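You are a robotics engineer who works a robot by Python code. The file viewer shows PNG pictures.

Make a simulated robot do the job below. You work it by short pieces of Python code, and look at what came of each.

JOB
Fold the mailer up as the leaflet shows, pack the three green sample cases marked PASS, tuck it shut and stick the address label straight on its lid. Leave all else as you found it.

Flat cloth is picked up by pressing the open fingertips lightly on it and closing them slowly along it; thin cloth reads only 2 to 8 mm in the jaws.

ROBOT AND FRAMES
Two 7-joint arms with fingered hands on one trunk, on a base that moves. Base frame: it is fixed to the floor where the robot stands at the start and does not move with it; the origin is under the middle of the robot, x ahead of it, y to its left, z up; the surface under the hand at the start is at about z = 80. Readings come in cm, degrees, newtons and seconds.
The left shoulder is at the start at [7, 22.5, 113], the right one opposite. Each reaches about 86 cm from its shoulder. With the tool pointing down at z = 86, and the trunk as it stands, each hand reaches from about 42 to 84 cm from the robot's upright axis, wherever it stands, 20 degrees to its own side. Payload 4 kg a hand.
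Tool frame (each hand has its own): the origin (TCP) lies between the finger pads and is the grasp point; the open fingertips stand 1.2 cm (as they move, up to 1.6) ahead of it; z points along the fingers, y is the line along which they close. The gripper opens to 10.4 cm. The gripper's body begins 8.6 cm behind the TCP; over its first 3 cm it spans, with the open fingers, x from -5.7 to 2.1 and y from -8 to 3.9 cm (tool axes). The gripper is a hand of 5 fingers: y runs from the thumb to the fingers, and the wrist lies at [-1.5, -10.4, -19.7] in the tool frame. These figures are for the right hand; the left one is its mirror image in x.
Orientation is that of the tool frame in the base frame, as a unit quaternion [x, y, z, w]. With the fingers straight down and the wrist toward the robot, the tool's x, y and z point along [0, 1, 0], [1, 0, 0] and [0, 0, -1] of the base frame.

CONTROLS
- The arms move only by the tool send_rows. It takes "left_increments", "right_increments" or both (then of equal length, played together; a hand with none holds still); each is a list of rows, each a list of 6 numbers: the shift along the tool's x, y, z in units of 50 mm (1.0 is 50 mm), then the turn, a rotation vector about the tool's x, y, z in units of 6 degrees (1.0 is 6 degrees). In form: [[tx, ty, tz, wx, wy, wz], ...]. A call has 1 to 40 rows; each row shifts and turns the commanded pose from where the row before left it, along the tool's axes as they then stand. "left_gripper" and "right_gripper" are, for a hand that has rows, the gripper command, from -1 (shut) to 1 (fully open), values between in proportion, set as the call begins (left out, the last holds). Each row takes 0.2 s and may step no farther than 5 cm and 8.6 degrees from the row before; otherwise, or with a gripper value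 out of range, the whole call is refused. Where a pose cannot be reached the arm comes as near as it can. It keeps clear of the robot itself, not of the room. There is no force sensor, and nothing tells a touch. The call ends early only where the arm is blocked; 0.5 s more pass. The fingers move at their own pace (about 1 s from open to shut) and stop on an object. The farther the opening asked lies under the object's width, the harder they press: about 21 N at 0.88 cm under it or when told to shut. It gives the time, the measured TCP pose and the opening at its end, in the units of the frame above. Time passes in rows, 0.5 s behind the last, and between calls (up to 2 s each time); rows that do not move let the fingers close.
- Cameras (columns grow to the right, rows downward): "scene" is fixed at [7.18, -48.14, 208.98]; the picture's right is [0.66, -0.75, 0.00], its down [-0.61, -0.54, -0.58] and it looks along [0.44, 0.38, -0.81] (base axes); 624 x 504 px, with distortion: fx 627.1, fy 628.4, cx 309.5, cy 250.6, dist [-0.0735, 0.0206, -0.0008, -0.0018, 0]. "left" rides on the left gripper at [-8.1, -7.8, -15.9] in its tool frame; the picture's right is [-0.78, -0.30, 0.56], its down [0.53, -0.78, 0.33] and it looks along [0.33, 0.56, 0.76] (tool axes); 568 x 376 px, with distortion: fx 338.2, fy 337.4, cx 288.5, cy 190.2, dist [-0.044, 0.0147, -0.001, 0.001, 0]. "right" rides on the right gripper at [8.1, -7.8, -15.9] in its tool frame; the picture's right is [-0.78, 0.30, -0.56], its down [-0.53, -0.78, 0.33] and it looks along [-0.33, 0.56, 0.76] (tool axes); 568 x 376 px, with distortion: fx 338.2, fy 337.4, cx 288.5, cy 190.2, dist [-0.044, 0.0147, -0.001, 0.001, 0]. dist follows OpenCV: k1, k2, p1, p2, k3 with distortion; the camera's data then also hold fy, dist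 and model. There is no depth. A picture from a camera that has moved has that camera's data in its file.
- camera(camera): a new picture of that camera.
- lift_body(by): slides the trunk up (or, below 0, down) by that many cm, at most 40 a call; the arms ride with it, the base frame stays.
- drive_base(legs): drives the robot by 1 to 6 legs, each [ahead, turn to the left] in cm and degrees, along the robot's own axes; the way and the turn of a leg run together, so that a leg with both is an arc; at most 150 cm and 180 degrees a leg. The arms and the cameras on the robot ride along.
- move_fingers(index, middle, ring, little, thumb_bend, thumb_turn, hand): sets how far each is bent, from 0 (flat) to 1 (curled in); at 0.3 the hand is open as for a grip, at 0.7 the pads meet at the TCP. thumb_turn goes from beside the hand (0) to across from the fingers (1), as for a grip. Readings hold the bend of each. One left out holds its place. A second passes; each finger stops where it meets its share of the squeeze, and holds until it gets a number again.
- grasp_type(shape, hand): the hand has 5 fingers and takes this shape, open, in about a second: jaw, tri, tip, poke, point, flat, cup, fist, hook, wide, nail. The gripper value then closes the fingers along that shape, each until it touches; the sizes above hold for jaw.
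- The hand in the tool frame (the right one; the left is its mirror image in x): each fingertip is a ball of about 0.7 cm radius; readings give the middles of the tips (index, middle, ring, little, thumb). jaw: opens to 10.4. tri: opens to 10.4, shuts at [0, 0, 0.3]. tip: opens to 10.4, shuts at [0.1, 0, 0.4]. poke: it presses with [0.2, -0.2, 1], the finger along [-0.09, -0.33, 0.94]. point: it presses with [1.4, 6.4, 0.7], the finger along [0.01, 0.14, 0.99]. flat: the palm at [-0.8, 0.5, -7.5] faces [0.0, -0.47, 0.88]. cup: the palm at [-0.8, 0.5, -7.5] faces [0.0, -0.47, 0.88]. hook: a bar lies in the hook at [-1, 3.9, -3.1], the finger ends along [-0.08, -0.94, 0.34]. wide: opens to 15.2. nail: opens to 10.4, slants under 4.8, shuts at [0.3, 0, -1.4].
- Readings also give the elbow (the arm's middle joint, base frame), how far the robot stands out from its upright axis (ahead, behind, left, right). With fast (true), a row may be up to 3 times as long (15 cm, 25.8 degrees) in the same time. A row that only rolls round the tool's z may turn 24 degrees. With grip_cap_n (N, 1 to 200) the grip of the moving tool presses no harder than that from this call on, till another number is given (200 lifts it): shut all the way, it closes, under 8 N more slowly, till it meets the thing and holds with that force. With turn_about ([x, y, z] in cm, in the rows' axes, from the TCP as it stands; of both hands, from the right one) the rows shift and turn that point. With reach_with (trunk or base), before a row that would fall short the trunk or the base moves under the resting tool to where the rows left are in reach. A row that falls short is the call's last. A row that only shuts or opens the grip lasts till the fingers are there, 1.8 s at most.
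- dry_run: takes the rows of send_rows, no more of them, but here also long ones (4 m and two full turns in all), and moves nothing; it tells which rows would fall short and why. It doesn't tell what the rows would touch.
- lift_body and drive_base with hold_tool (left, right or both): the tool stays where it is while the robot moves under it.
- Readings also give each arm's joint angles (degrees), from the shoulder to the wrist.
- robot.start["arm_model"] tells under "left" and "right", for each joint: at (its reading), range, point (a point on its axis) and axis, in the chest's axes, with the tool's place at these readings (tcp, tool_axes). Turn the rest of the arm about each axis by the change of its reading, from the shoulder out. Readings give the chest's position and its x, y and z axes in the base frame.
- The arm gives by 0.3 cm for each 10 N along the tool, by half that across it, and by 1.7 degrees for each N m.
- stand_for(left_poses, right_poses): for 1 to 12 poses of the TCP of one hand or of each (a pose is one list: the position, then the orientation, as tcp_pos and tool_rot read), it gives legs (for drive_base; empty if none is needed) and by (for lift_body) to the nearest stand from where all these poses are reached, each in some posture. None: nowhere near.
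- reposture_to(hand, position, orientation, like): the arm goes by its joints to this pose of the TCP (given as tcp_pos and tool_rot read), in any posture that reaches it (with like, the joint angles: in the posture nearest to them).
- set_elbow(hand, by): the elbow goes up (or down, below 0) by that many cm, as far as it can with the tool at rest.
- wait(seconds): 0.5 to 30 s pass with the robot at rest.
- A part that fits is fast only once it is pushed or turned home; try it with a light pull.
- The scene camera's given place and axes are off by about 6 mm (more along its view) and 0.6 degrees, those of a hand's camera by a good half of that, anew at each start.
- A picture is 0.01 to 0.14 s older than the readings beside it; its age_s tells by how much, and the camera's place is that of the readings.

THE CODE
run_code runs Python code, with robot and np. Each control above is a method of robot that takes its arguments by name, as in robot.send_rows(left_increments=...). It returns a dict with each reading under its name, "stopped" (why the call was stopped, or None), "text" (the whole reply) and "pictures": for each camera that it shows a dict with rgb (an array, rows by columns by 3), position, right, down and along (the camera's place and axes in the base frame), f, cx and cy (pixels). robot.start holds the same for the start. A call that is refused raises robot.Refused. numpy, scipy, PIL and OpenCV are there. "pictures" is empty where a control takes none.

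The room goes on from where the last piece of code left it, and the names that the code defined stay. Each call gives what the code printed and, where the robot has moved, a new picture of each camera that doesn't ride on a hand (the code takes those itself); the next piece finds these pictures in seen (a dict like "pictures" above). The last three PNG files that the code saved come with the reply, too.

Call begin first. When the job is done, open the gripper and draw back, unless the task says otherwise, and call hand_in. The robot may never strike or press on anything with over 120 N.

Request:
begin()

```text
The code runs in /workdir/runs/start0.
time_s: 0.0
left_tcp_pos: [56.22, 7.35, 103.89]
left_tool_rot: [0.707, 0.707, -0.001, -0.001]
left_opening: 10.33
left_shape: jaw
left_bend: [0.3, 0.3, 0.3, 0.3, 0.3, 0.97]
left_fingertips: [[-0.6, 5.9, 0.32], [1.15, 5.95, 0.42], [2.79, 5.96, 0.03], [4.27, 5.67, -1.88], [0.0, -5.82, 0.21]]
left_joint angles: [68.8, 16.1, -42.7, 104.5, 35.9, -115.2, 50.6]
left_elbow: [37.61, 30.1, 102.71]
right_tcp_pos: [44.02, -45.93, 109.28]
right_tool_rot: [0.707, 0.707, 0.0, -0.001]
right_opening: 10.35
right_shape: jaw
right_bend: [0.3, 0.3, 0.3, 0.3, 0.3, 0.97]
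right_fingertips: [[0.61, 5.82, 0.34], [-1.12, 5.92, 0.38], [-2.76, 5.84, 0.01], [-4.27, 5.58, -1.93], [0.0, -6.02, 0.16]]
right_joint angles: [33.7, 103.1, -12.8, 110.6, 97.1, -70.5, 18.3]
right_elbow: [4.78, -54.74, 119.62]
trunk travel left (down, up): [-62.5, 31.5]
robot x, y, heading: [-0.5, 0.06, 0.0]
stands out: [63.8, 27.0, 37.5, 61.6]
chest position: [0.01, 0.01, 113.01]
chest axes: [[1.0, 0.0, -0.0002], [0.0, 1.0, 0.0002], [0.0002, -0.0002, 1.0]]
at 0 s; pictures: scene
```

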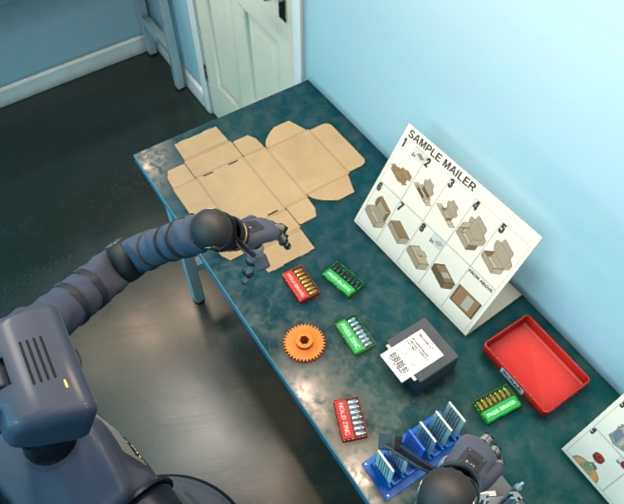

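```python
from PIL import Image
import cv2, json
print(robot.start.keys())
print(robot.start['arm_model'])
def save(p,name,scale=1,crop=None):
    im=Image.fromarray(p['rgb'] if isinstance(p,dict) else p)
    if crop: im=im.crop(crop)
    if scale!=1: im=im.resize((int(im.width*scale),int(im.height*scale)),Image.LANCZOS)
    im.save(name)
s=robot.start['pictures']['scene']
print({k:v for k,v in s.items() if k!='rgb'})
save(s,'s.png',4,(340,110,560,345))
l=robot.camera(camera='left'); r=robot.camera(camera='right')
print(l['text'])
save(l['pictures']['left'],'l.png',2); save(r['pictures']['right'],'r.png',2)
print({k:v for k,v in l['pictures']['left'].items() if k!='rgb'})
```

```text
dict_keys(['stopped', 'text', 'time_s', 'left_tcp_pos', 'left_tool_rot', 'left_opening', 'left_shape', 'left_bend', 'left_fingertips', 'left_joint angles', 'left_elbow', 'right_tcp_pos', 'right_tool_rot', 'right_opening', 'right_shape', 'right_bend', 'right_fingertips', 'right_joint angles', 'right_elbow', 'trunk travel left (down, up)', 'robot x, y, heading', 'stands out', 'chest position', 'chest axes', 'pictures', 'arm_model'])
{'left': {'at': [68.84, 16.1, -42.68, 104.46, 35.9, -115.17, 50.64], 'range': [[-66.0, 170.0], [-23.0, 147.0], [-147.0, 147.0], [2.0, 144.0], [-164.0, 164.0], [-115.0, 115.0], [-172.0, 172.0]], 'point': [[6.98, 15.52, 0.01], [6.98, 22.52, 0.0], [15.85, 25.26, -3.43], [37.43, 30.36, -10.2], [41.4, 23.63, -3.77], [45.68, 8.88, 10.67], [48.99, 8.88, 6.28]], 'axis': [[0.0, -1.0, 0.0002], [0.3607, 0.0001, 0.9327], [-0.8961, -0.2773, 0.3466], [-0.0544, -0.7065, -0.7057], [-0.2028, 0.6998, -0.685], [-0.6174, -0.6343, -0.4653], [-0.6017, -0.0003, 0.7987]], 'slides': [False, False, False, False, False, False, False], 'tcp': [56.12, 7.39, -9.05], 'tool_axes': [[-0.0004, 1.0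, 0.0001], [1.0, 0.0004, -0.0002], [-0.0002, 0.0001, -1.0]]}, 'right': {'at': [33.71, 103.06, -12.76, 110.59, 97.06, -70.55, 18.3], 'range': [[-66.0, 170.0], [-23.0, 147.0], [-147.0, 147.0], [2.0, 144.0], [-164.0, 164.0], [-115.0, 115.0], [-172.0, 172.0]], 'point': [[6.98, -15.48, 0.01], [6.98, -22.48, 0.01], [5.74, -32.13, 1.87], [4.71, -54.73, 6.94], [14.21, -53.65, 10.26], [33.5, -47.42, 16.01], [36.81, -47.42, 11.62]], 'axis': [[0.0, -1.0, 0.0002], [-0.8318, -0.0001, -0.5551], [-0.1254, -0.9741, 0.1881], [-0.3436, 0.2205, 0.9129], [0.9154, 0.2958, 0.2731], [0.2505, -0.9495, 0.1889], [0.602, 0.0, -0.7985]], 'slides': [False, False, False, False, False, False, False], 'tcp': [43.95, -45.92, -3.71], 'tool_axes': [[0.0002, 1.0, 0.0002], [1.0, -0.0002, 0.0002], [0.0002, 0.0002, -1.0]]}}
{'position': array([  7.18, -48.14, 208.98]), 'right': array([ 0.6576, -0.7534,  0.    ]), 'down': array([-0.6131, -0.5351, -0.5811]), 'along': array([ 0.4378,  0.3821, -0.8138]), 'f': 627.1, 'cx': 309.5, 'cy': 250.6, 'fy': 628.4, 'dist': array([-0.0735,  0.0206, -0.0008, -0.0018,  0.    ]), 'model': 'radial', 'age_s': 0.027}
taken
{'position': array([ 48.32,  -0.6 , 119.82]), 'right': array([-0.2952, -0.7763, -0.5569]), 'down': array([-0.7775,  0.5339, -0.3324]), 'along': array([ 0.5554,  0.3349, -0.7612]), 'f': 338.2, 'cx': 288.5, 'cy': 190.2, 'fy': 337.4, 'dist': array([-0.044 ,  0.0147, -0.001 ,  0.001 ,  0.    ]), 'model': 'radial', 'age_s': 0.013}
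at 0 s; pictures: s.png, l.png, r.png
```

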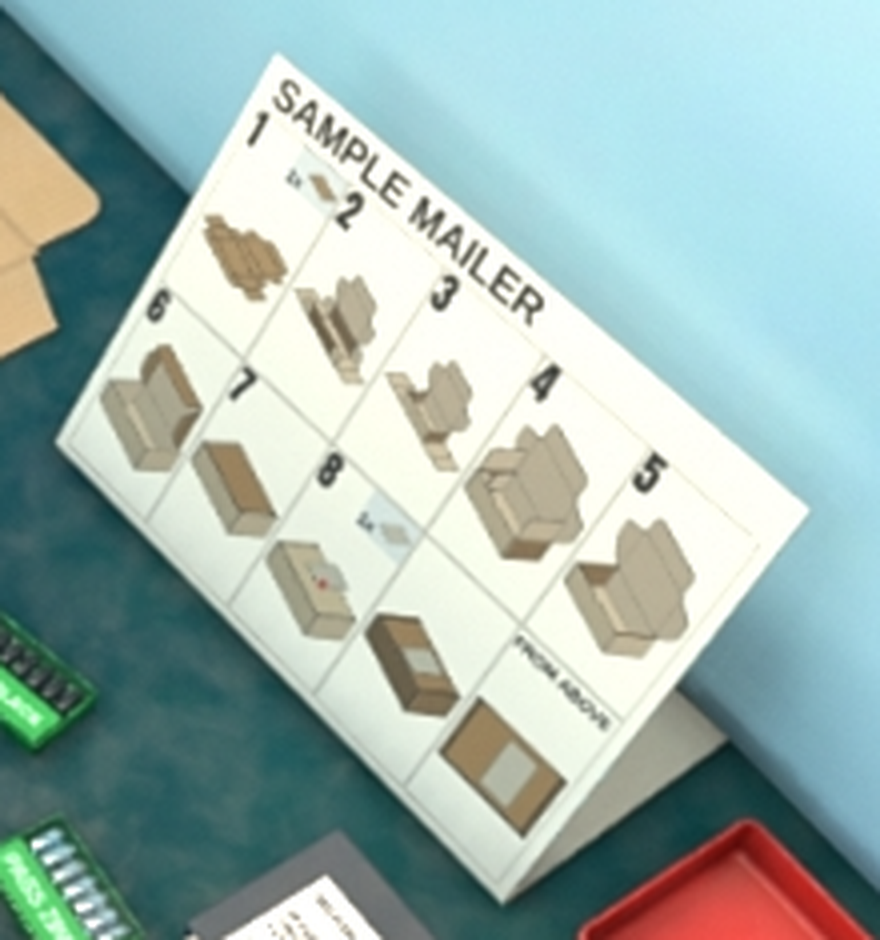

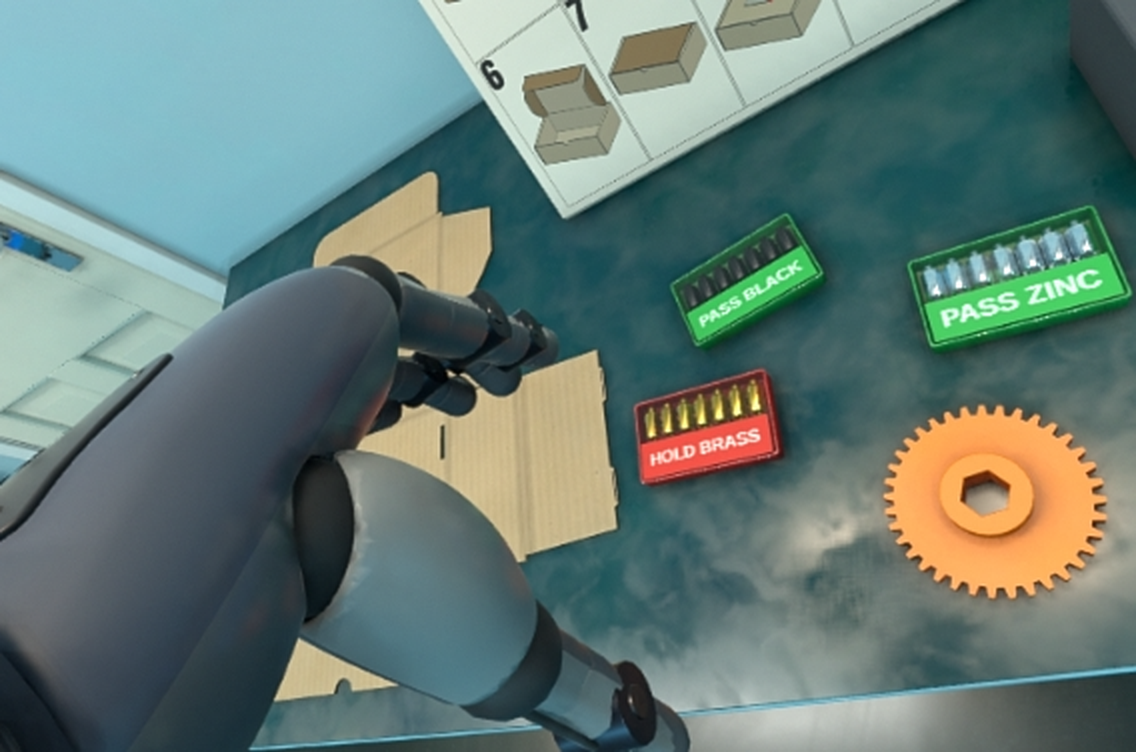

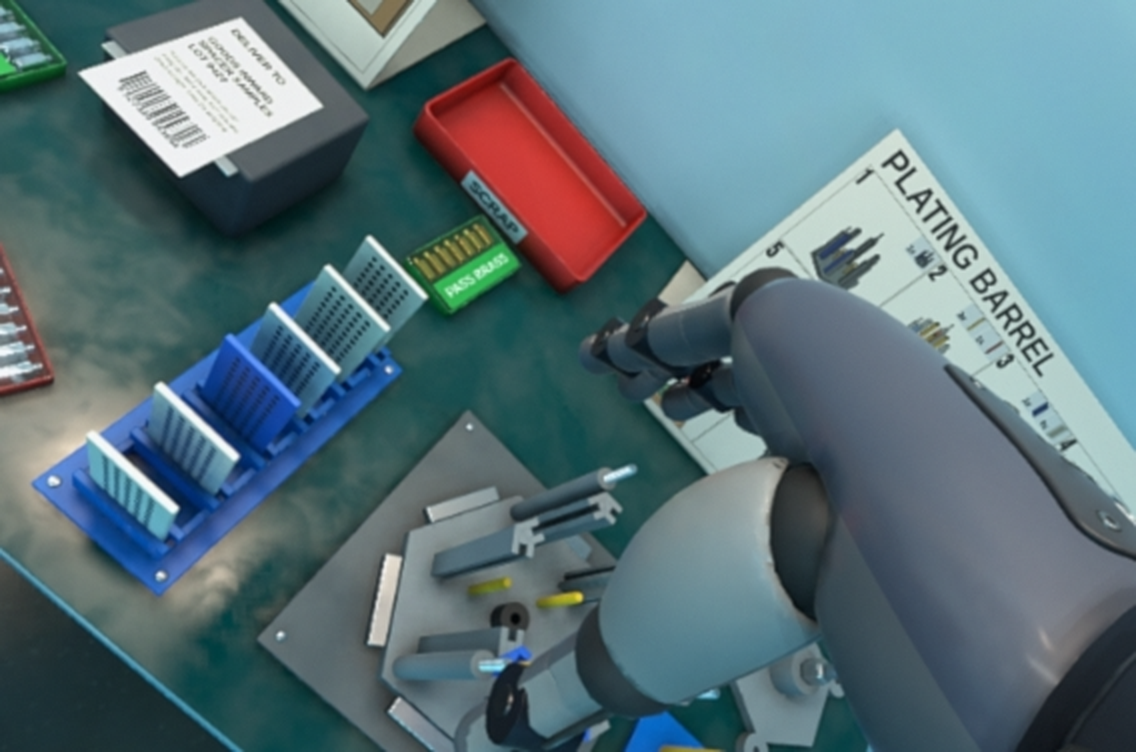

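```python
from scipy.spatial.transform import Rotation as Rot, Slerp
import time
from PIL import ImageDraw
def K_of(p): return np.array([[p['f'],0,p['cx']],[0,p['fy'],p['cy']],[0,0,1.]])
def Rc_of(p): return np.array([p['right'],p['down'],p['along']],float)
def ray(p,u,v):
    n=cv2.undistortPoints(np.array([[[u,v]]],float),K_of(p),np.array(p['dist'],float))[0,0]
    d=Rc_of(p).T@np.array([n[0],n[1],1.]); return np.array(p['position'],float),d/np.linalg.norm(d)
def hit(p,u,v,z=80.):
    o,d=ray(p,u,v); return o+d*(z-o[2])/d[2]
def proj(p,P):
    P=np.atleast_2d(np.array(P,float)); c=(P-p['position'])@Rc_of(p).T
    x=c[:,0]/c[:,2]; y=c[:,1]/c[:,2]; k1,k2,p1,p2,k3=p['dist']; r2=x*x+y*y
    f=1+k1*r2+k2*r2*r2
    xd=x*f+2*p1*x*y+p2*(r2+2*x*x); yd=y*f+p1*(r2+2*y*y)+2*p2*x*y
    out=np.stack([p['f']*xd+p['cx'],p['fy']*yd+p['cy']],1); out[(c[:,2]<=0)|(r2>2.5)]=-1e4
    return out
def tri(obs):
    A=np.zeros((3,3));b=np.zeros(3);rs=[]
    for p,u,v in obs:
        o,d=ray(p,u,v); M=np.eye(3)-np.outer(d,d); A+=M;b+=M@o; rs.append((o,M))
    X=np.linalg.solve(A,b); return X,[round(float(np.linalg.norm(M@(X-o))),2) for o,M in rs]
def ortho(p,x0,x1,y0,y1,z=80.,s=10,name=None,grid=5):
    # image up=+x, left=+y
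    H=int((x1-x0)*s);W=int((y1-y0)*s)
    xs=x1-(np.arange(H)+.5)/s; ys=y1-(np.arange(W)+.5)/s
    X,Y=np.meshgrid(xs,ys,indexing='ij')
    uv=proj(p,np.stack([X.ravel(),Y.ravel(),np.full(X.size,z)],1)).astype(np.float32)
    im=cv2.remap(p['rgb'],uv[:,0].reshape(H,W),uv[:,1].reshape(H,W),cv2.INTER_CUBIC)
    I=Image.fromarray(im)
    if grid:
        d=ImageDraw.Draw(I,'RGBA')
        for x in np.arange(np.ceil(x0/grid)*grid,x1,grid):
            d.line([(0,(x1-x)*s),(W,(x1-x)*s)],fill=(255,255,0,70)); d.text((2,(x1-x)*s),'%g'%x,fill=(255,255,0,255))
        for y in np.arange(np.ceil(y0/grid)*grid,y1,grid):
            d.line([((y1-y)*s,0),((y1-y)*s,H)],fill=(255,255,0,70)); d.text(((y1-y)*s+2,2),'%g'%y,fill=(255,255,0,255))
    if name: I.save(name)
    return I
S0=robot.start['pictures']['scene']
ortho(S0,30,115,-65,85,s=9,name='o.png',grid=10)
ST=robot.start
```

```text
at 0 s; pictures: o.png
```

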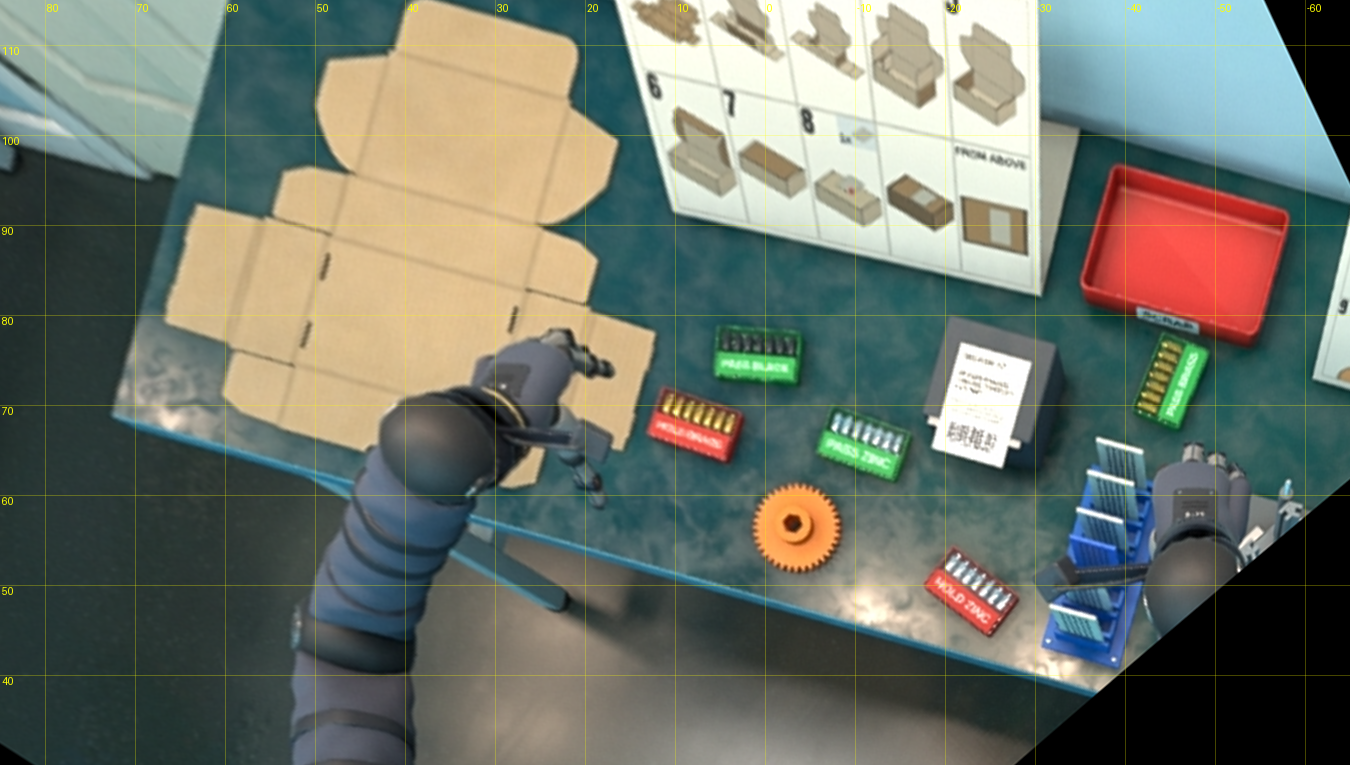

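```python
def upd(r):
    global ST
    if 'left_tcp_pos' in r: ST=r
    return r
def pose(h): return np.array(ST[h+'_tcp_pos'],float),Rot.from_quat(ST[h+'_tool_rot'])
CAM={'left':(np.array([-8.1,-7.8,-15.9]),np.array([[-0.78,-0.30,0.56],[0.53,-0.78,0.33],[0.33,0.56,0.76]])),
     'right':(np.array([8.1,-7.8,-15.9]),np.array([[-0.78,0.30,-0.56],[-0.53,-0.78,0.33],[-0.33,0.56,0.76]]))}
for h,rr in (('left',l),('right',r)):
    p=rr['pictures'][h]; P,R=pose(h)
    CAM[h]=(R.inv().apply(p['position']-P),R.inv().apply(Rc_of(p)))
print(CAM)
def mkrows(P,R,wps,step=4.0,rstep=7.5):
    rows=[]
    for w in wps:
        P2,R2=np.array(w[0],float),w[1]
        st=w[2] if len(w)>2 else step
        n=max(1,int(np.ceil(max(np.linalg.norm(P2-P)/st,np.degrees((R.inv()*R2).magnitude())/rstep)-1e-6)))
        if len(w)>3: n=w[3]
        rv=(R.inv()*R2).as_rotvec(); P0,R0=P,R
        for i in range(1,n+1):
            Pn=P0+(P2-P0)*i/n; Rn=R0*Rot.from_rotvec(rv*i/n)
            rows.append(list(R.inv().apply(Pn-P)/5)+list(np.degrees((R.inv()*Rn).as_rotvec())/6)); P,R=Pn,Rn
    return [[float(x) for x in r] for r in rows]
def look_pose(h,cpos,target,up):
    cpos=np.array(cpos,float); a=np.array(target,float)-cpos; a/=np.linalg.norm(a)
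    rt=np.cross(a,up); rt/=np.linalg.norm(rt); dn=np.cross(a,rt)
    R=Rot.from_matrix(np.array([rt,dn,a]).T@CAM[h][1])
    return cpos-R.apply(CAM[h][0]),R
def dry(h,wps):
    P,R=pose(h); rows=mkrows(P,R,wps,step=12,rstep=20)
    return robot.dry_run(**{h+'_increments':rows})['text']
P,R=look_pose('left',[58,-3,112],[93,-10,92],[0,0,1])
print(P,R.as_matrix().round(2))
print(dry('left',[(P,R)]))
```

```text
{'left': (array([ -7.95      ,  -7.94503195, -15.90758836]), array([[-0.7763    , -0.29362343,  0.55773285],
       [ 0.5339    , -0.77655658,  0.3345981 ],
       [ 0.3349    ,  0.5575511 ,  0.75962581]])), 'right': (array([  8.25257213,  -8.03257213, -15.94699778]), array([[-0.77531109,  0.29481109, -0.55851473],
       [-0.53466927, -0.77713073,  0.33194361],
       [-0.33617605,  0.55597605,  0.76013964]]))}
[72.70301484 -6.31560786 99.66284072] [[ 0.18  0.91  0.38]
 [ 0.76  0.12 -0.64]
 [-0.63  0.4  -0.66]]
every row is in reach
left fingertips at the last pose, as now bent (base frame): [[77.9, -6.3, 102.3], [78.3, -5.0, 101.2], [78.6, -3.5, 100.4], [77.9, -1.1, 100.6], [67.4, -7.1, 97.2]]
at 0 s; pictures: scene
```

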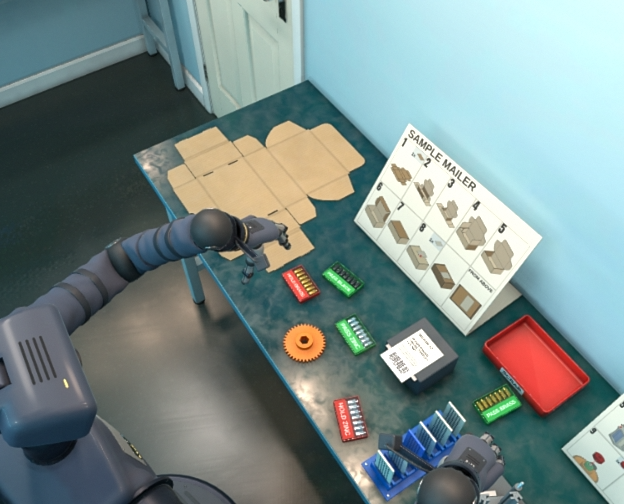

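```python
def status(r,h=None):
    if r.get('stopped'): print('STOPPED:',r['stopped'])
    for hh in ([h] if h else ['left','right']):
        print(hh,r[hh+'_tcp_pos'],r[hh+'_tool_rot'],'open',r[hh+'_opening'],'J',r[hh+'_joint angles'])
def go(h,wps,grip=None,step=4.0,rstep=7.5,quiet=False,**kw):
    P,R=pose(h); rows=mkrows(P,R,wps,step,rstep)
    for i in range(0,len(rows),40):
        a={h+'_increments':rows[i:i+40]}
        if grip is not None: a[h+'_gripper']=grip
        r=upd(robot.send_rows(**a,**kw))
        if r['stopped']: break
    P,R=pose(h)
    e=P-wps[-1][0]; er=np.degrees((R.inv()*wps[-1][1]).magnitude())
    if not quiet or r['stopped']: status(r,h); print('  err',e.round(2),round(er,2))
    return r
def cam(h,name=None,scale=2):
    r=robot.camera(camera=h); p=r['pictures'][h]
    if name: save(p,name,scale)
    return p
P,R=look_pose('left',[62,0,113],[92,1,88],[0,0,1])
r=go('left',[(P,R)])
print(r['text'])
p=cam('left','l.png',2.5)
```

```text
left [74.57, 0.05, 98.14] [0.572, 0.738, -0.103, 0.343] open 10.33 J [56.6, 8.6, -39.6, 78.2, 15.6, -60.0, 70.8]
  err [ 0.   -0.    0.02] 0.05
time_s: 1.8
left_tcp_pos: [74.57, 0.05, 98.14]
left_tool_rot: [0.572, 0.738, -0.103, 0.343]
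left_opening: 10.33
left_shape: jaw
left_bend: [0.3, 0.3, 0.3, 0.3, 0.3, 0.97]
left_fingertips: [[-0.6, 5.9, 0.32], [1.15, 5.95, 0.42], [2.79, 5.96, 0.03], [4.27, 5.67, -1.88], [0.0, -5.82, 0.21]]
left_joint angles: [56.6, 8.6, -39.6, 78.2, 15.6, -60.0, 70.8]
left_elbow: [35.41, 26.09, 96.12]
right_tcp_pos: [44.01, -45.94, 109.27]
right_tool_rot: [0.707, 0.707, 0.0, -0.001]
right_opening: 10.35
right_shape: jaw
right_bend: [0.3, 0.3, 0.3, 0.3, 0.3, 0.97]
right_fingertips: [[0.61, 5.82, 0.34], [-1.12, 5.92, 0.38], [-2.76, 5.84, 0.01], [-4.27, 5.58, -1.93], [0.0, -6.02, 0.16]]
right_joint angles: [33.6, 103.0, -12.7, 110.5, 97.0, -70.6, 18.3]
right_elbow: [4.67, -54.68, 119.81]
left joints allow a turn about the tool's z of: [50.0, -90.0]
trunk travel left (down, up): [-62.5, 31.5]
robot x, y, heading: [-0.5, 0.06, 0.0]
stands out: [81.1, 27.0, 33.7, 61.6]
chest position: [-0.02, 0.02, 113.0]
chest axes: [[1.0, 0.0, 0.0001], [0.0, 1.0, 0.0001], [-0.0001, -0.0001, 1.0]]
at 2 s; pictures: scene, l.png
```

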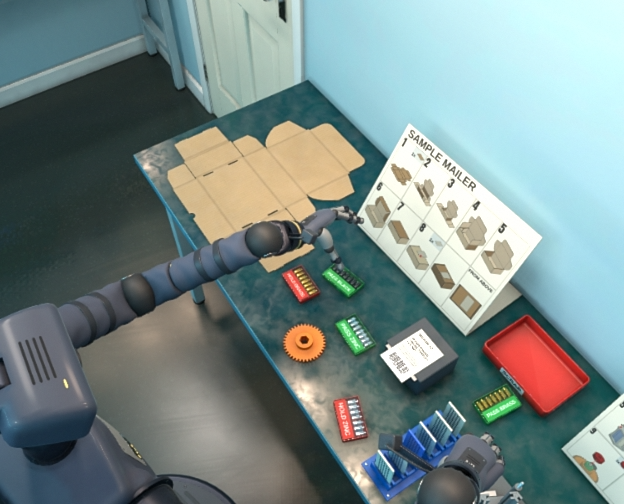

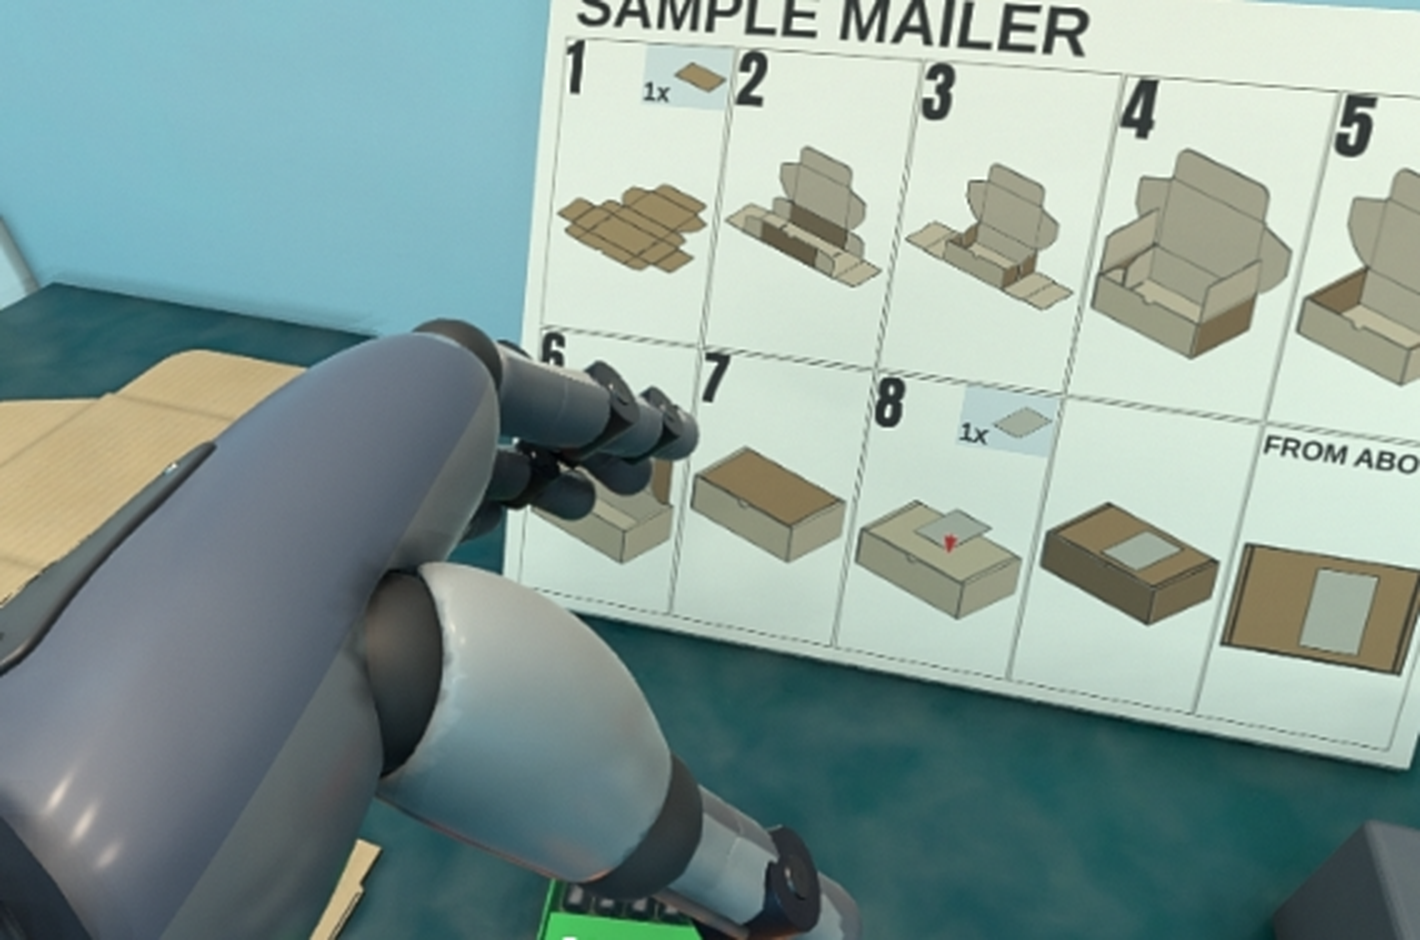

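```python
PL1=p
P,R=look_pose('left',[70,-4,116],[94,-6,93],[0,0,1])
print(P); 
r=go('left',[(P,R)])
p=cam('left','l.png',2.5); PL2=p
P,R=look_pose('left',[66,-12,113],[90,-17,86],[0,0,1])
print(P); print(dry('left',[(P,R)]))
```

```text
[ 81.45074456  -5.32322587 100.29946108]
left [81.43, -5.3, 100.23] [0.612, 0.712, -0.144, 0.313] open 10.33 J [74.3, -3.6, -41.8, 40.3, 32.9, -45.9, 54.7]
  err [-0.02  0.02 -0.07] 0.5
[ 76.0819319  -14.47602036  96.51966711]
every row is in reach
left fingertips at the last pose, as now bent (base frame): [[81.9, -14.6, 97.4], [82.0, -13.3, 96.3], [82.0, -11.7, 95.6], [81.4, -9.4, 96.2], [70.3, -15.2, 95.8]]
at 3 s; pictures: scene, l.png
```

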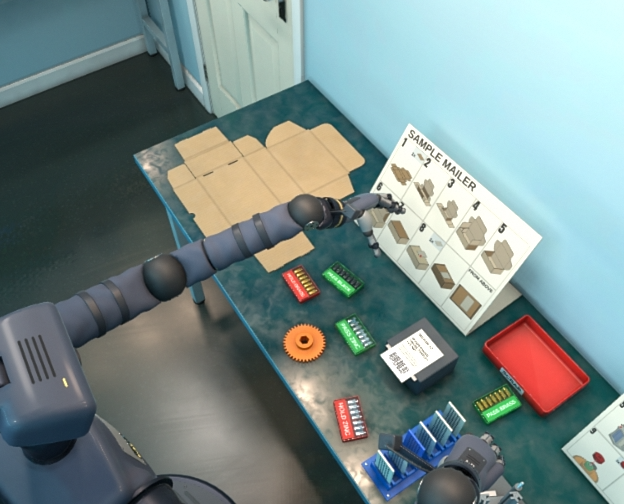

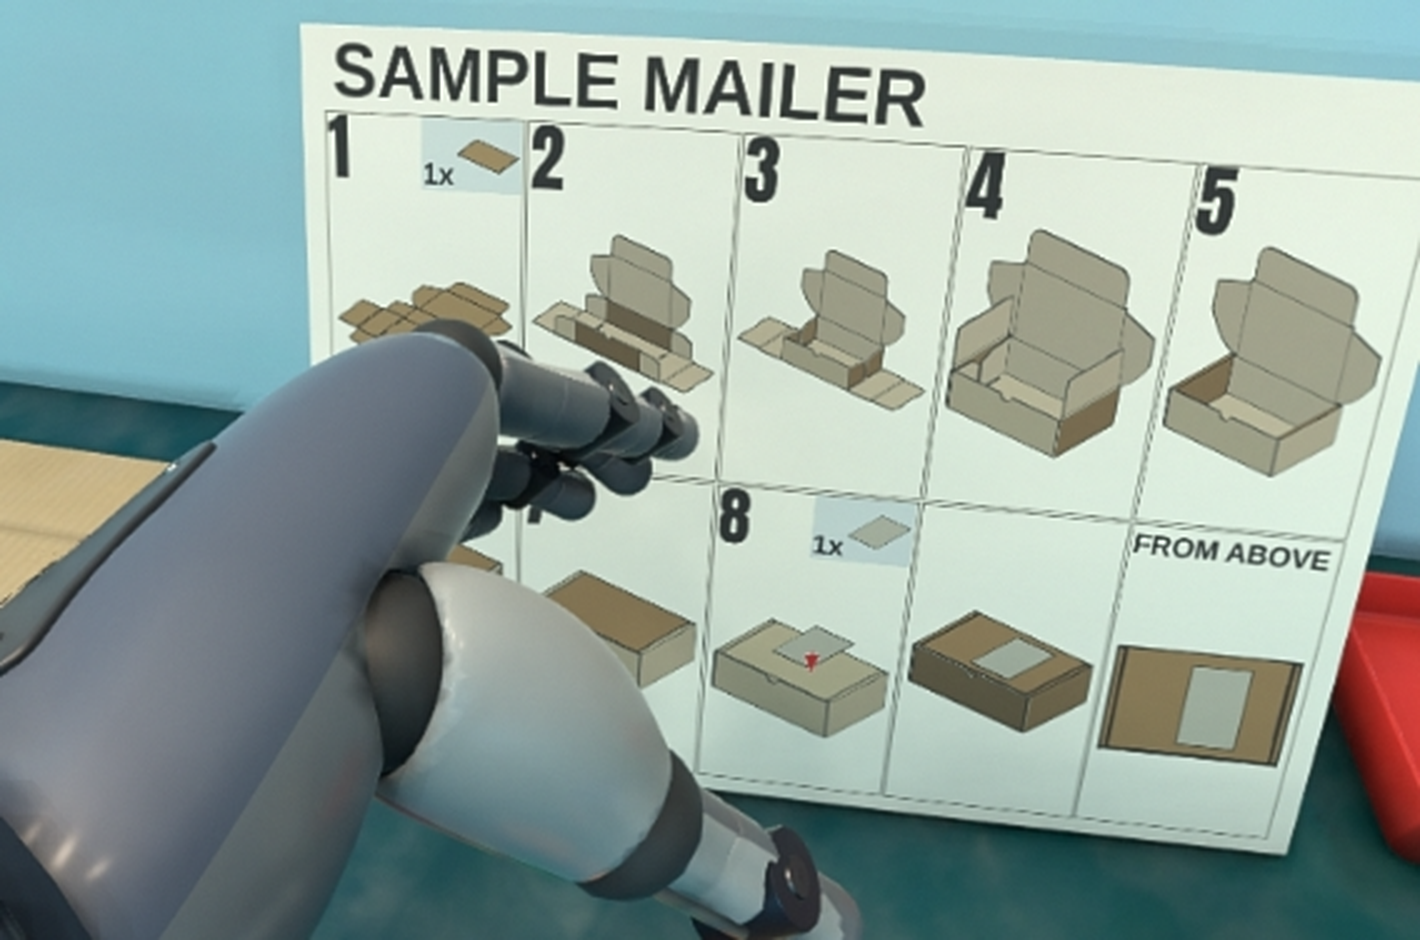

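```python
save(PL2,'z.png',5,(205,80,568,200))
P,R=look_pose('left',[66,-12,115],[90,-17,89],[0,0,1])
r=go('left',[(P,R)])
PL3=cam('left','l.png',2.5)
P,R=look_pose('left',[52,-12,112],[68,-14,80],[1,0,0])
print(P,dry('left',[(P,R)]))
```

```text
left [76.41, -14.71, 98.75] [0.647, 0.689, -0.171, 0.279] open 10.33 J [79.9, -6.7, -64.2, 40.9, 46.8, -44.6, 65.3]
  err [ 0.03 -0.17  0.03] 0.74
[ 57.5224072  -13.53190352  93.3845846 ] every row is in reach
left fingertips at the last pose, as now bent (base frame): [[63.2, -12.3, 92.6], [62.8, -11.1, 91.5], [62.3, -9.5, 90.8], [61.4, -7.4, 91.5], [51.9, -15.1, 94.3]]
at 4 s; pictures: scene, z.png, l.png
```

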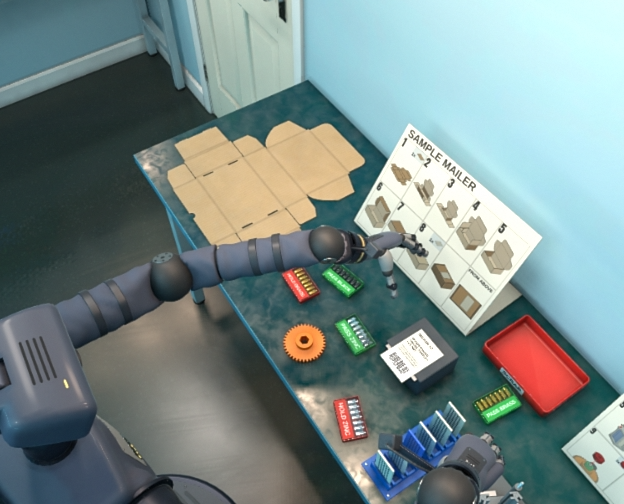

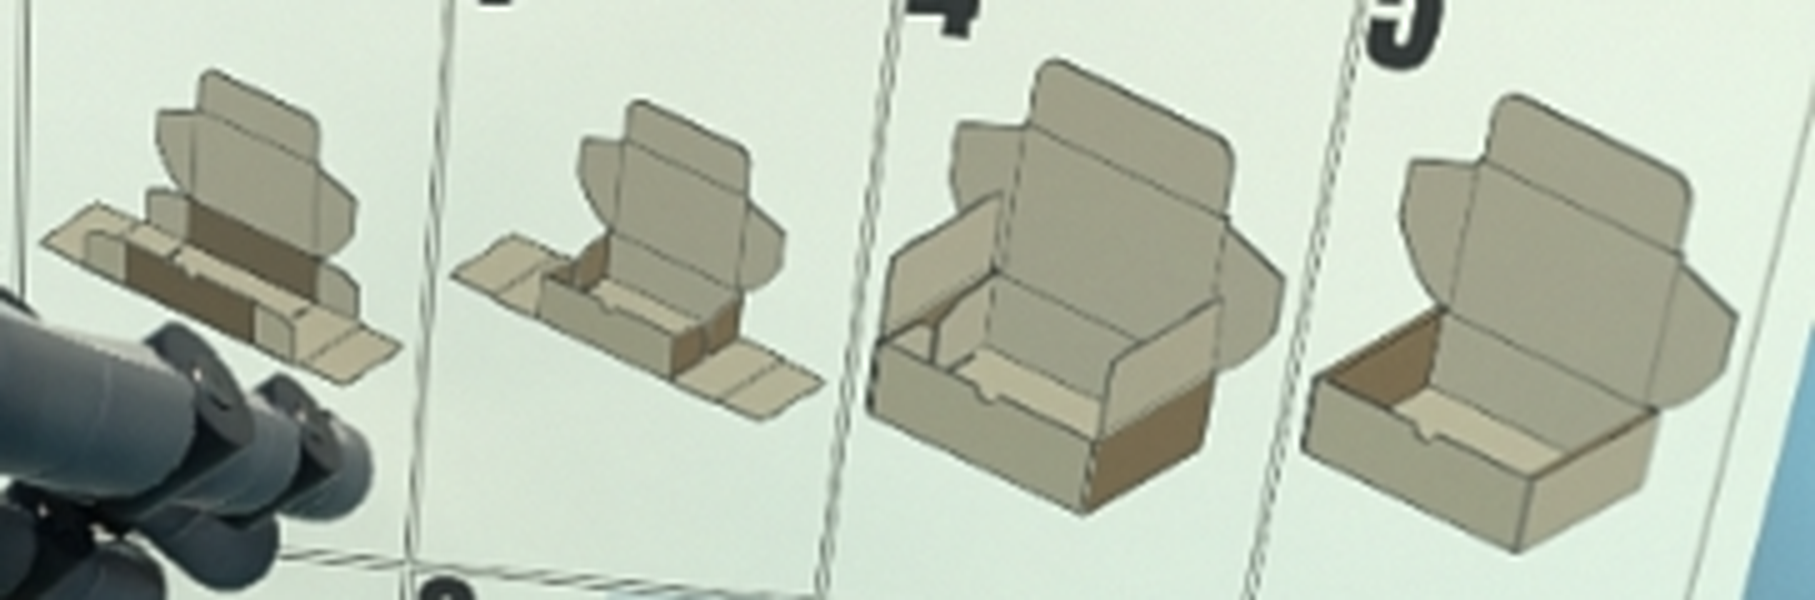

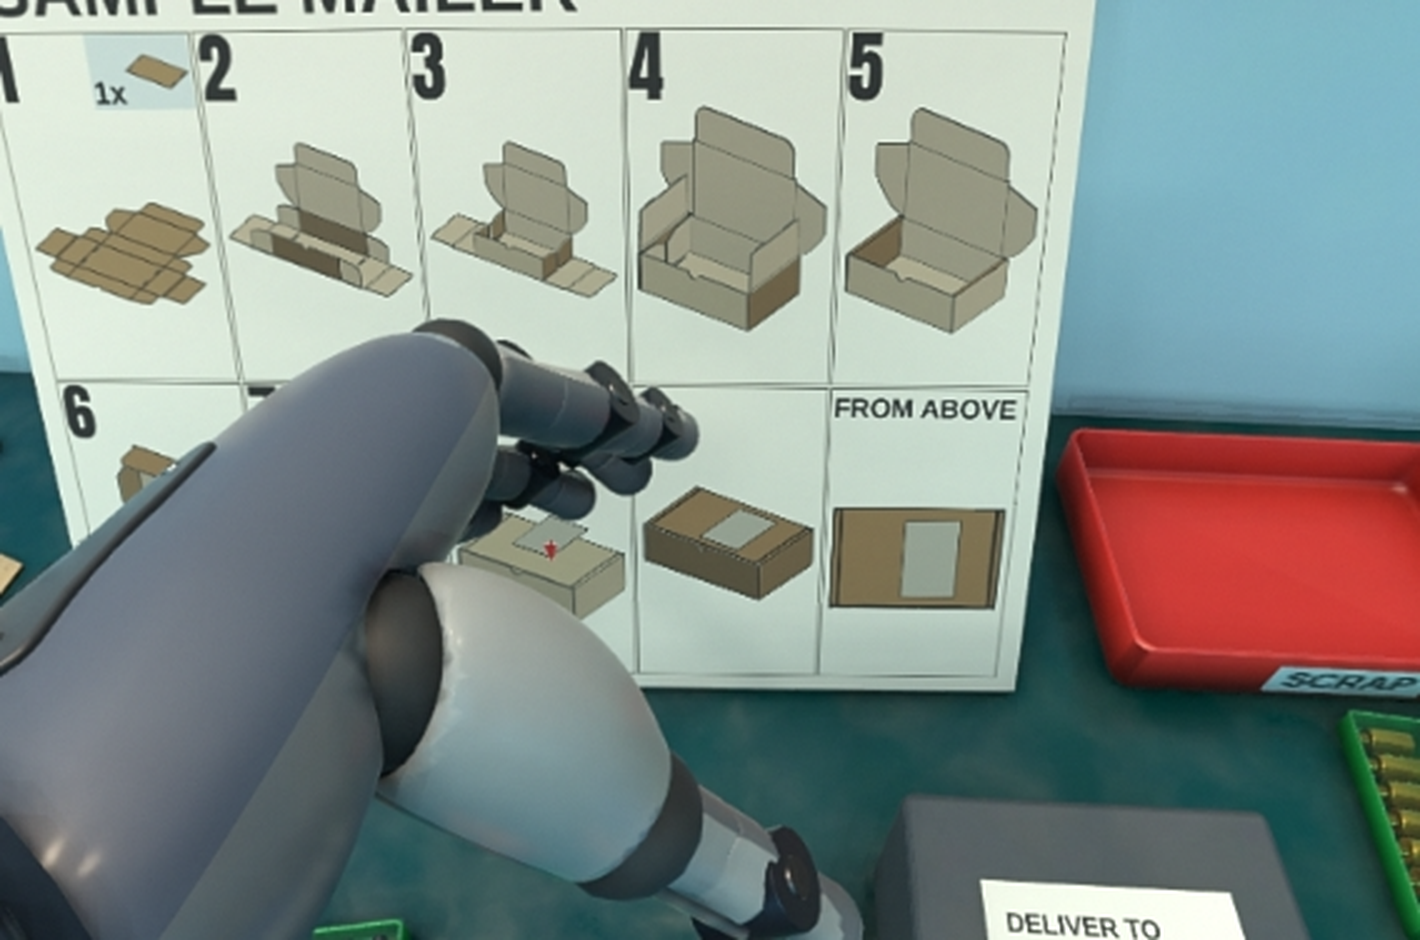

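```python
P,R=look_pose('left',[52,-12,115],[68,-12,80],[1,0,0])
r=go('left',[(P,R)])
PD1=cam('left','l.png',2.5)
P,R=look_pose('left',[56,30,122],[74,38,80],[1,0,0])
print(P,dry('left',[(P,R)]))
r=go('left',[(P,R)])
PB1=cam('left','l2.png',2.5)
```

```text
left [56.86, -12.25, 96.29] [0.549, 0.784, -0.233, 0.173] open 10.33 J [74.6, 8.9, -70.6, 93.2, 43.4, -82.7, 107.5]
  err [-0.02  0.12  0.14] 0.61
[ 60.30935329  33.19228486 103.2752519 ] every row is in reach
left fingertips at the last pose, as now bent (base frame): [[66.0, 34.6, 102.0], [65.5, 36.1, 101.2], [65.0, 37.7, 101.0], [64.2, 39.7, 102.2], [54.9, 31.4, 103.7]]
left [60.36, 33.36, 103.05] [0.555, 0.807, -0.173, 0.105] open 10.33 J [75.8, 60.8, -53.4, 91.8, 75.1, -81.3, 54.1]
  err [ 0.05  0.17 -0.23] 0.55
at 9 s; pictures: scene, l.png, l2.png
```

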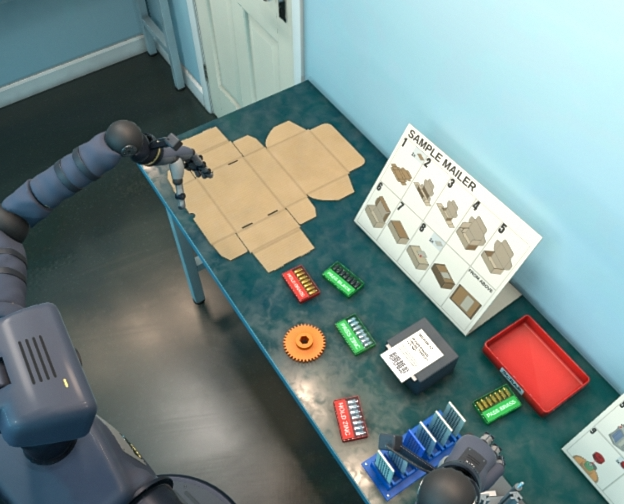

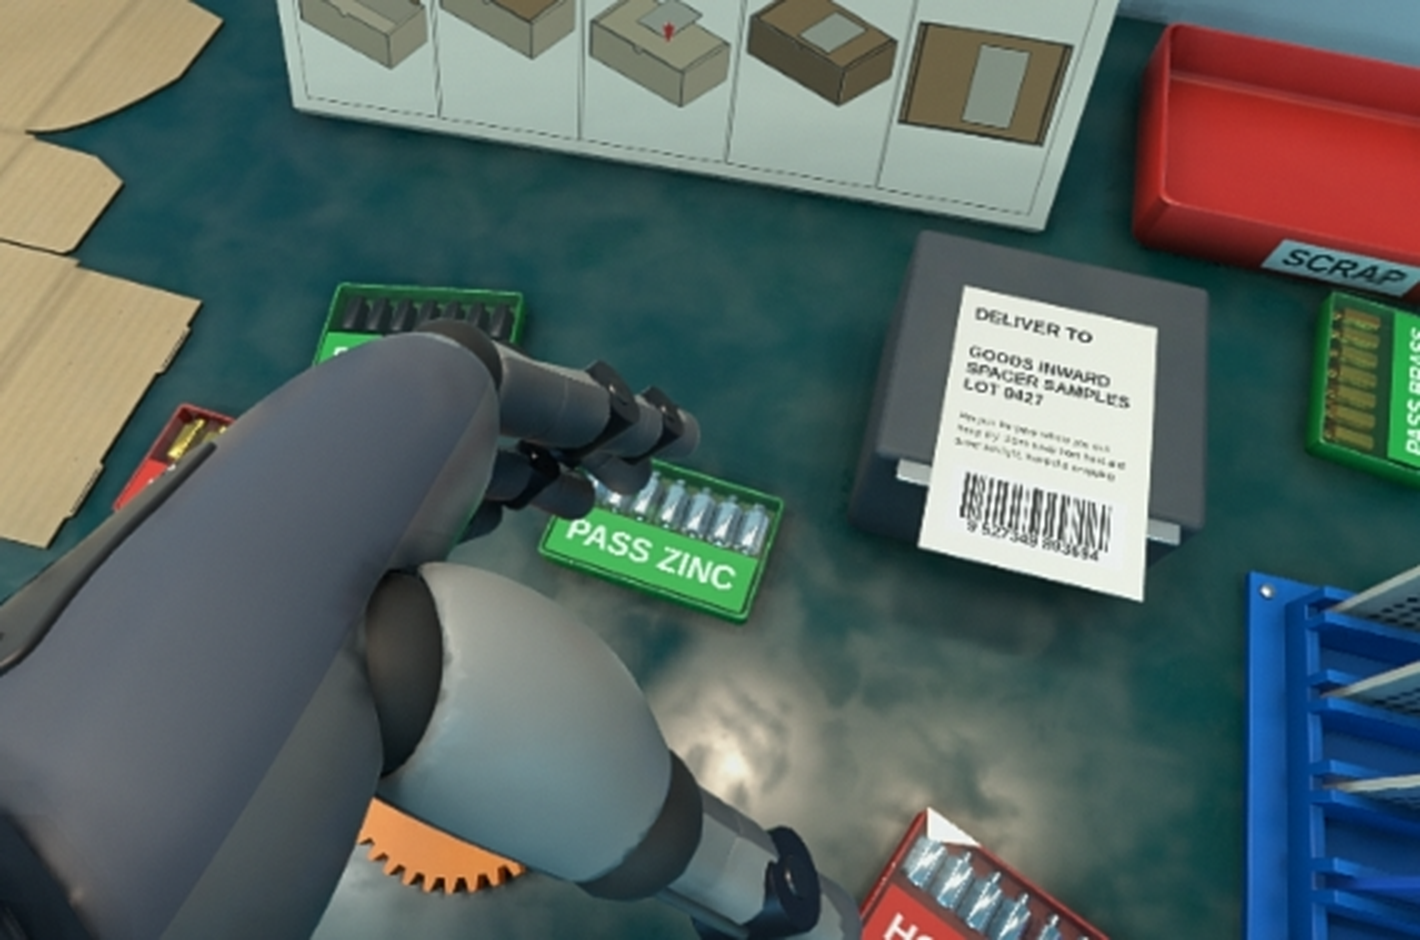

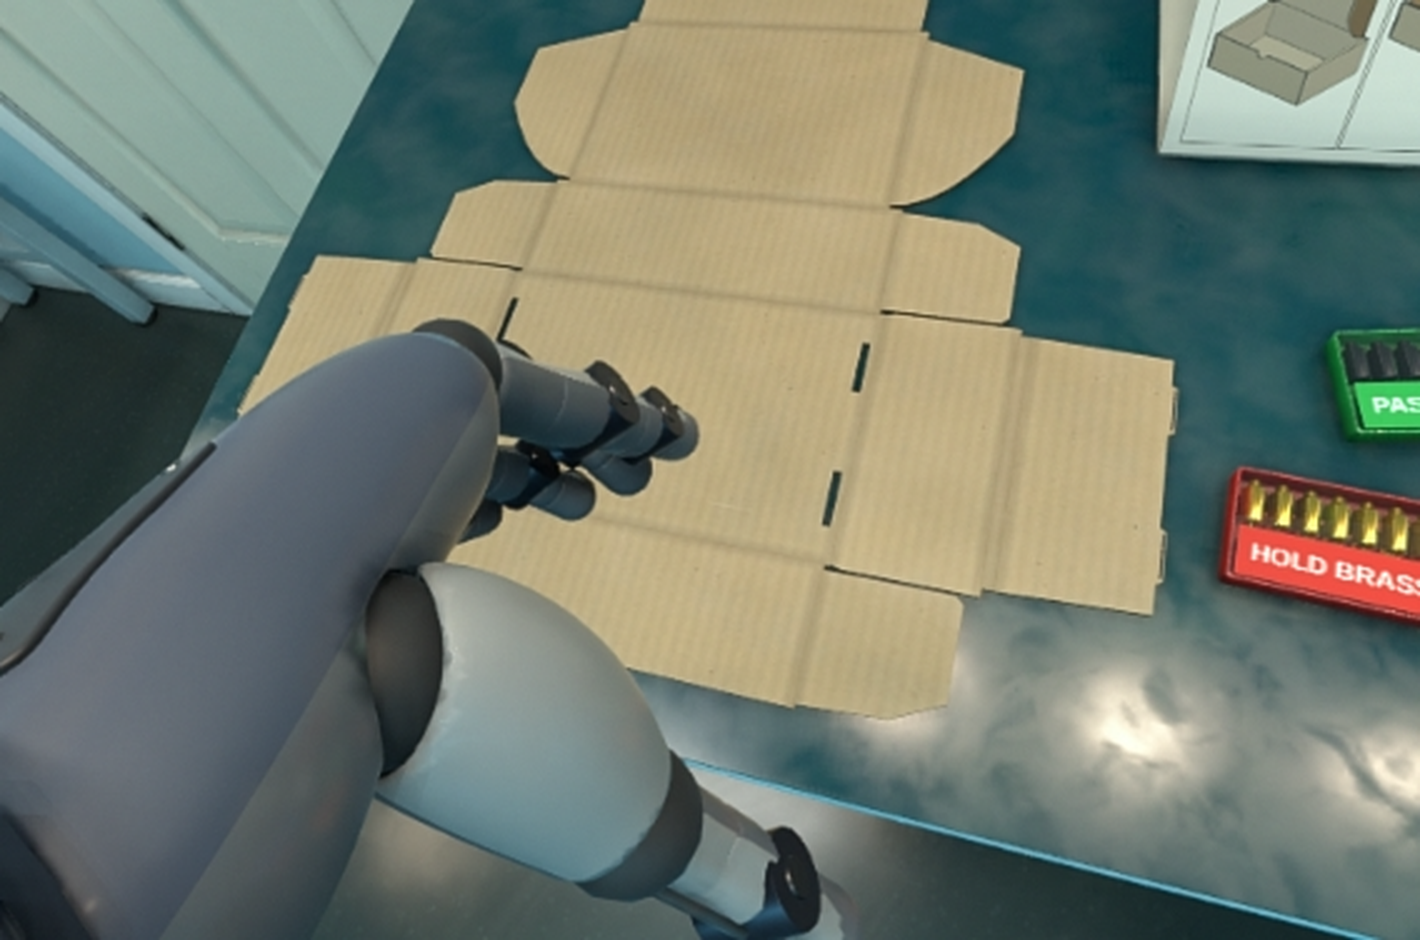

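```python
P,R=look_pose('left',[56,58,120],[74,62,80],[1,0,0])
print(P,dry('left',[(P,R)]))
r=go('left',[(P,R)])
PB2=cam('left','l2.png',2.5)
S1=cam('scene')
ortho(S1,55,120,5,75,s=16,name='o.png',grid=5)
ortho(PB1,55,120,5,75,s=16,name='o2.png',grid=5)
```

```text
[ 60.73582569  59.51368032 101.16763087] every row is in reach
left fingertips at the last pose, as now bent (base frame): [[66.4, 60.7, 100.1], [65.9, 62.1, 99.3], [65.4, 63.7, 98.9], [64.5, 65.7, 99.9], [55.2, 57.6, 101.8]]
left [60.49, 59.47, 101.12] [0.552, 0.798, -0.198, 0.141] open 10.33 J [82.5, 59.6, -48.6, 35.3, 85.4, -80.9, 0.8]
  err [-0.25 -0.04 -0.05] 0.11
at 11 s; pictures: scene, l2.png, o.png, o2.png
```

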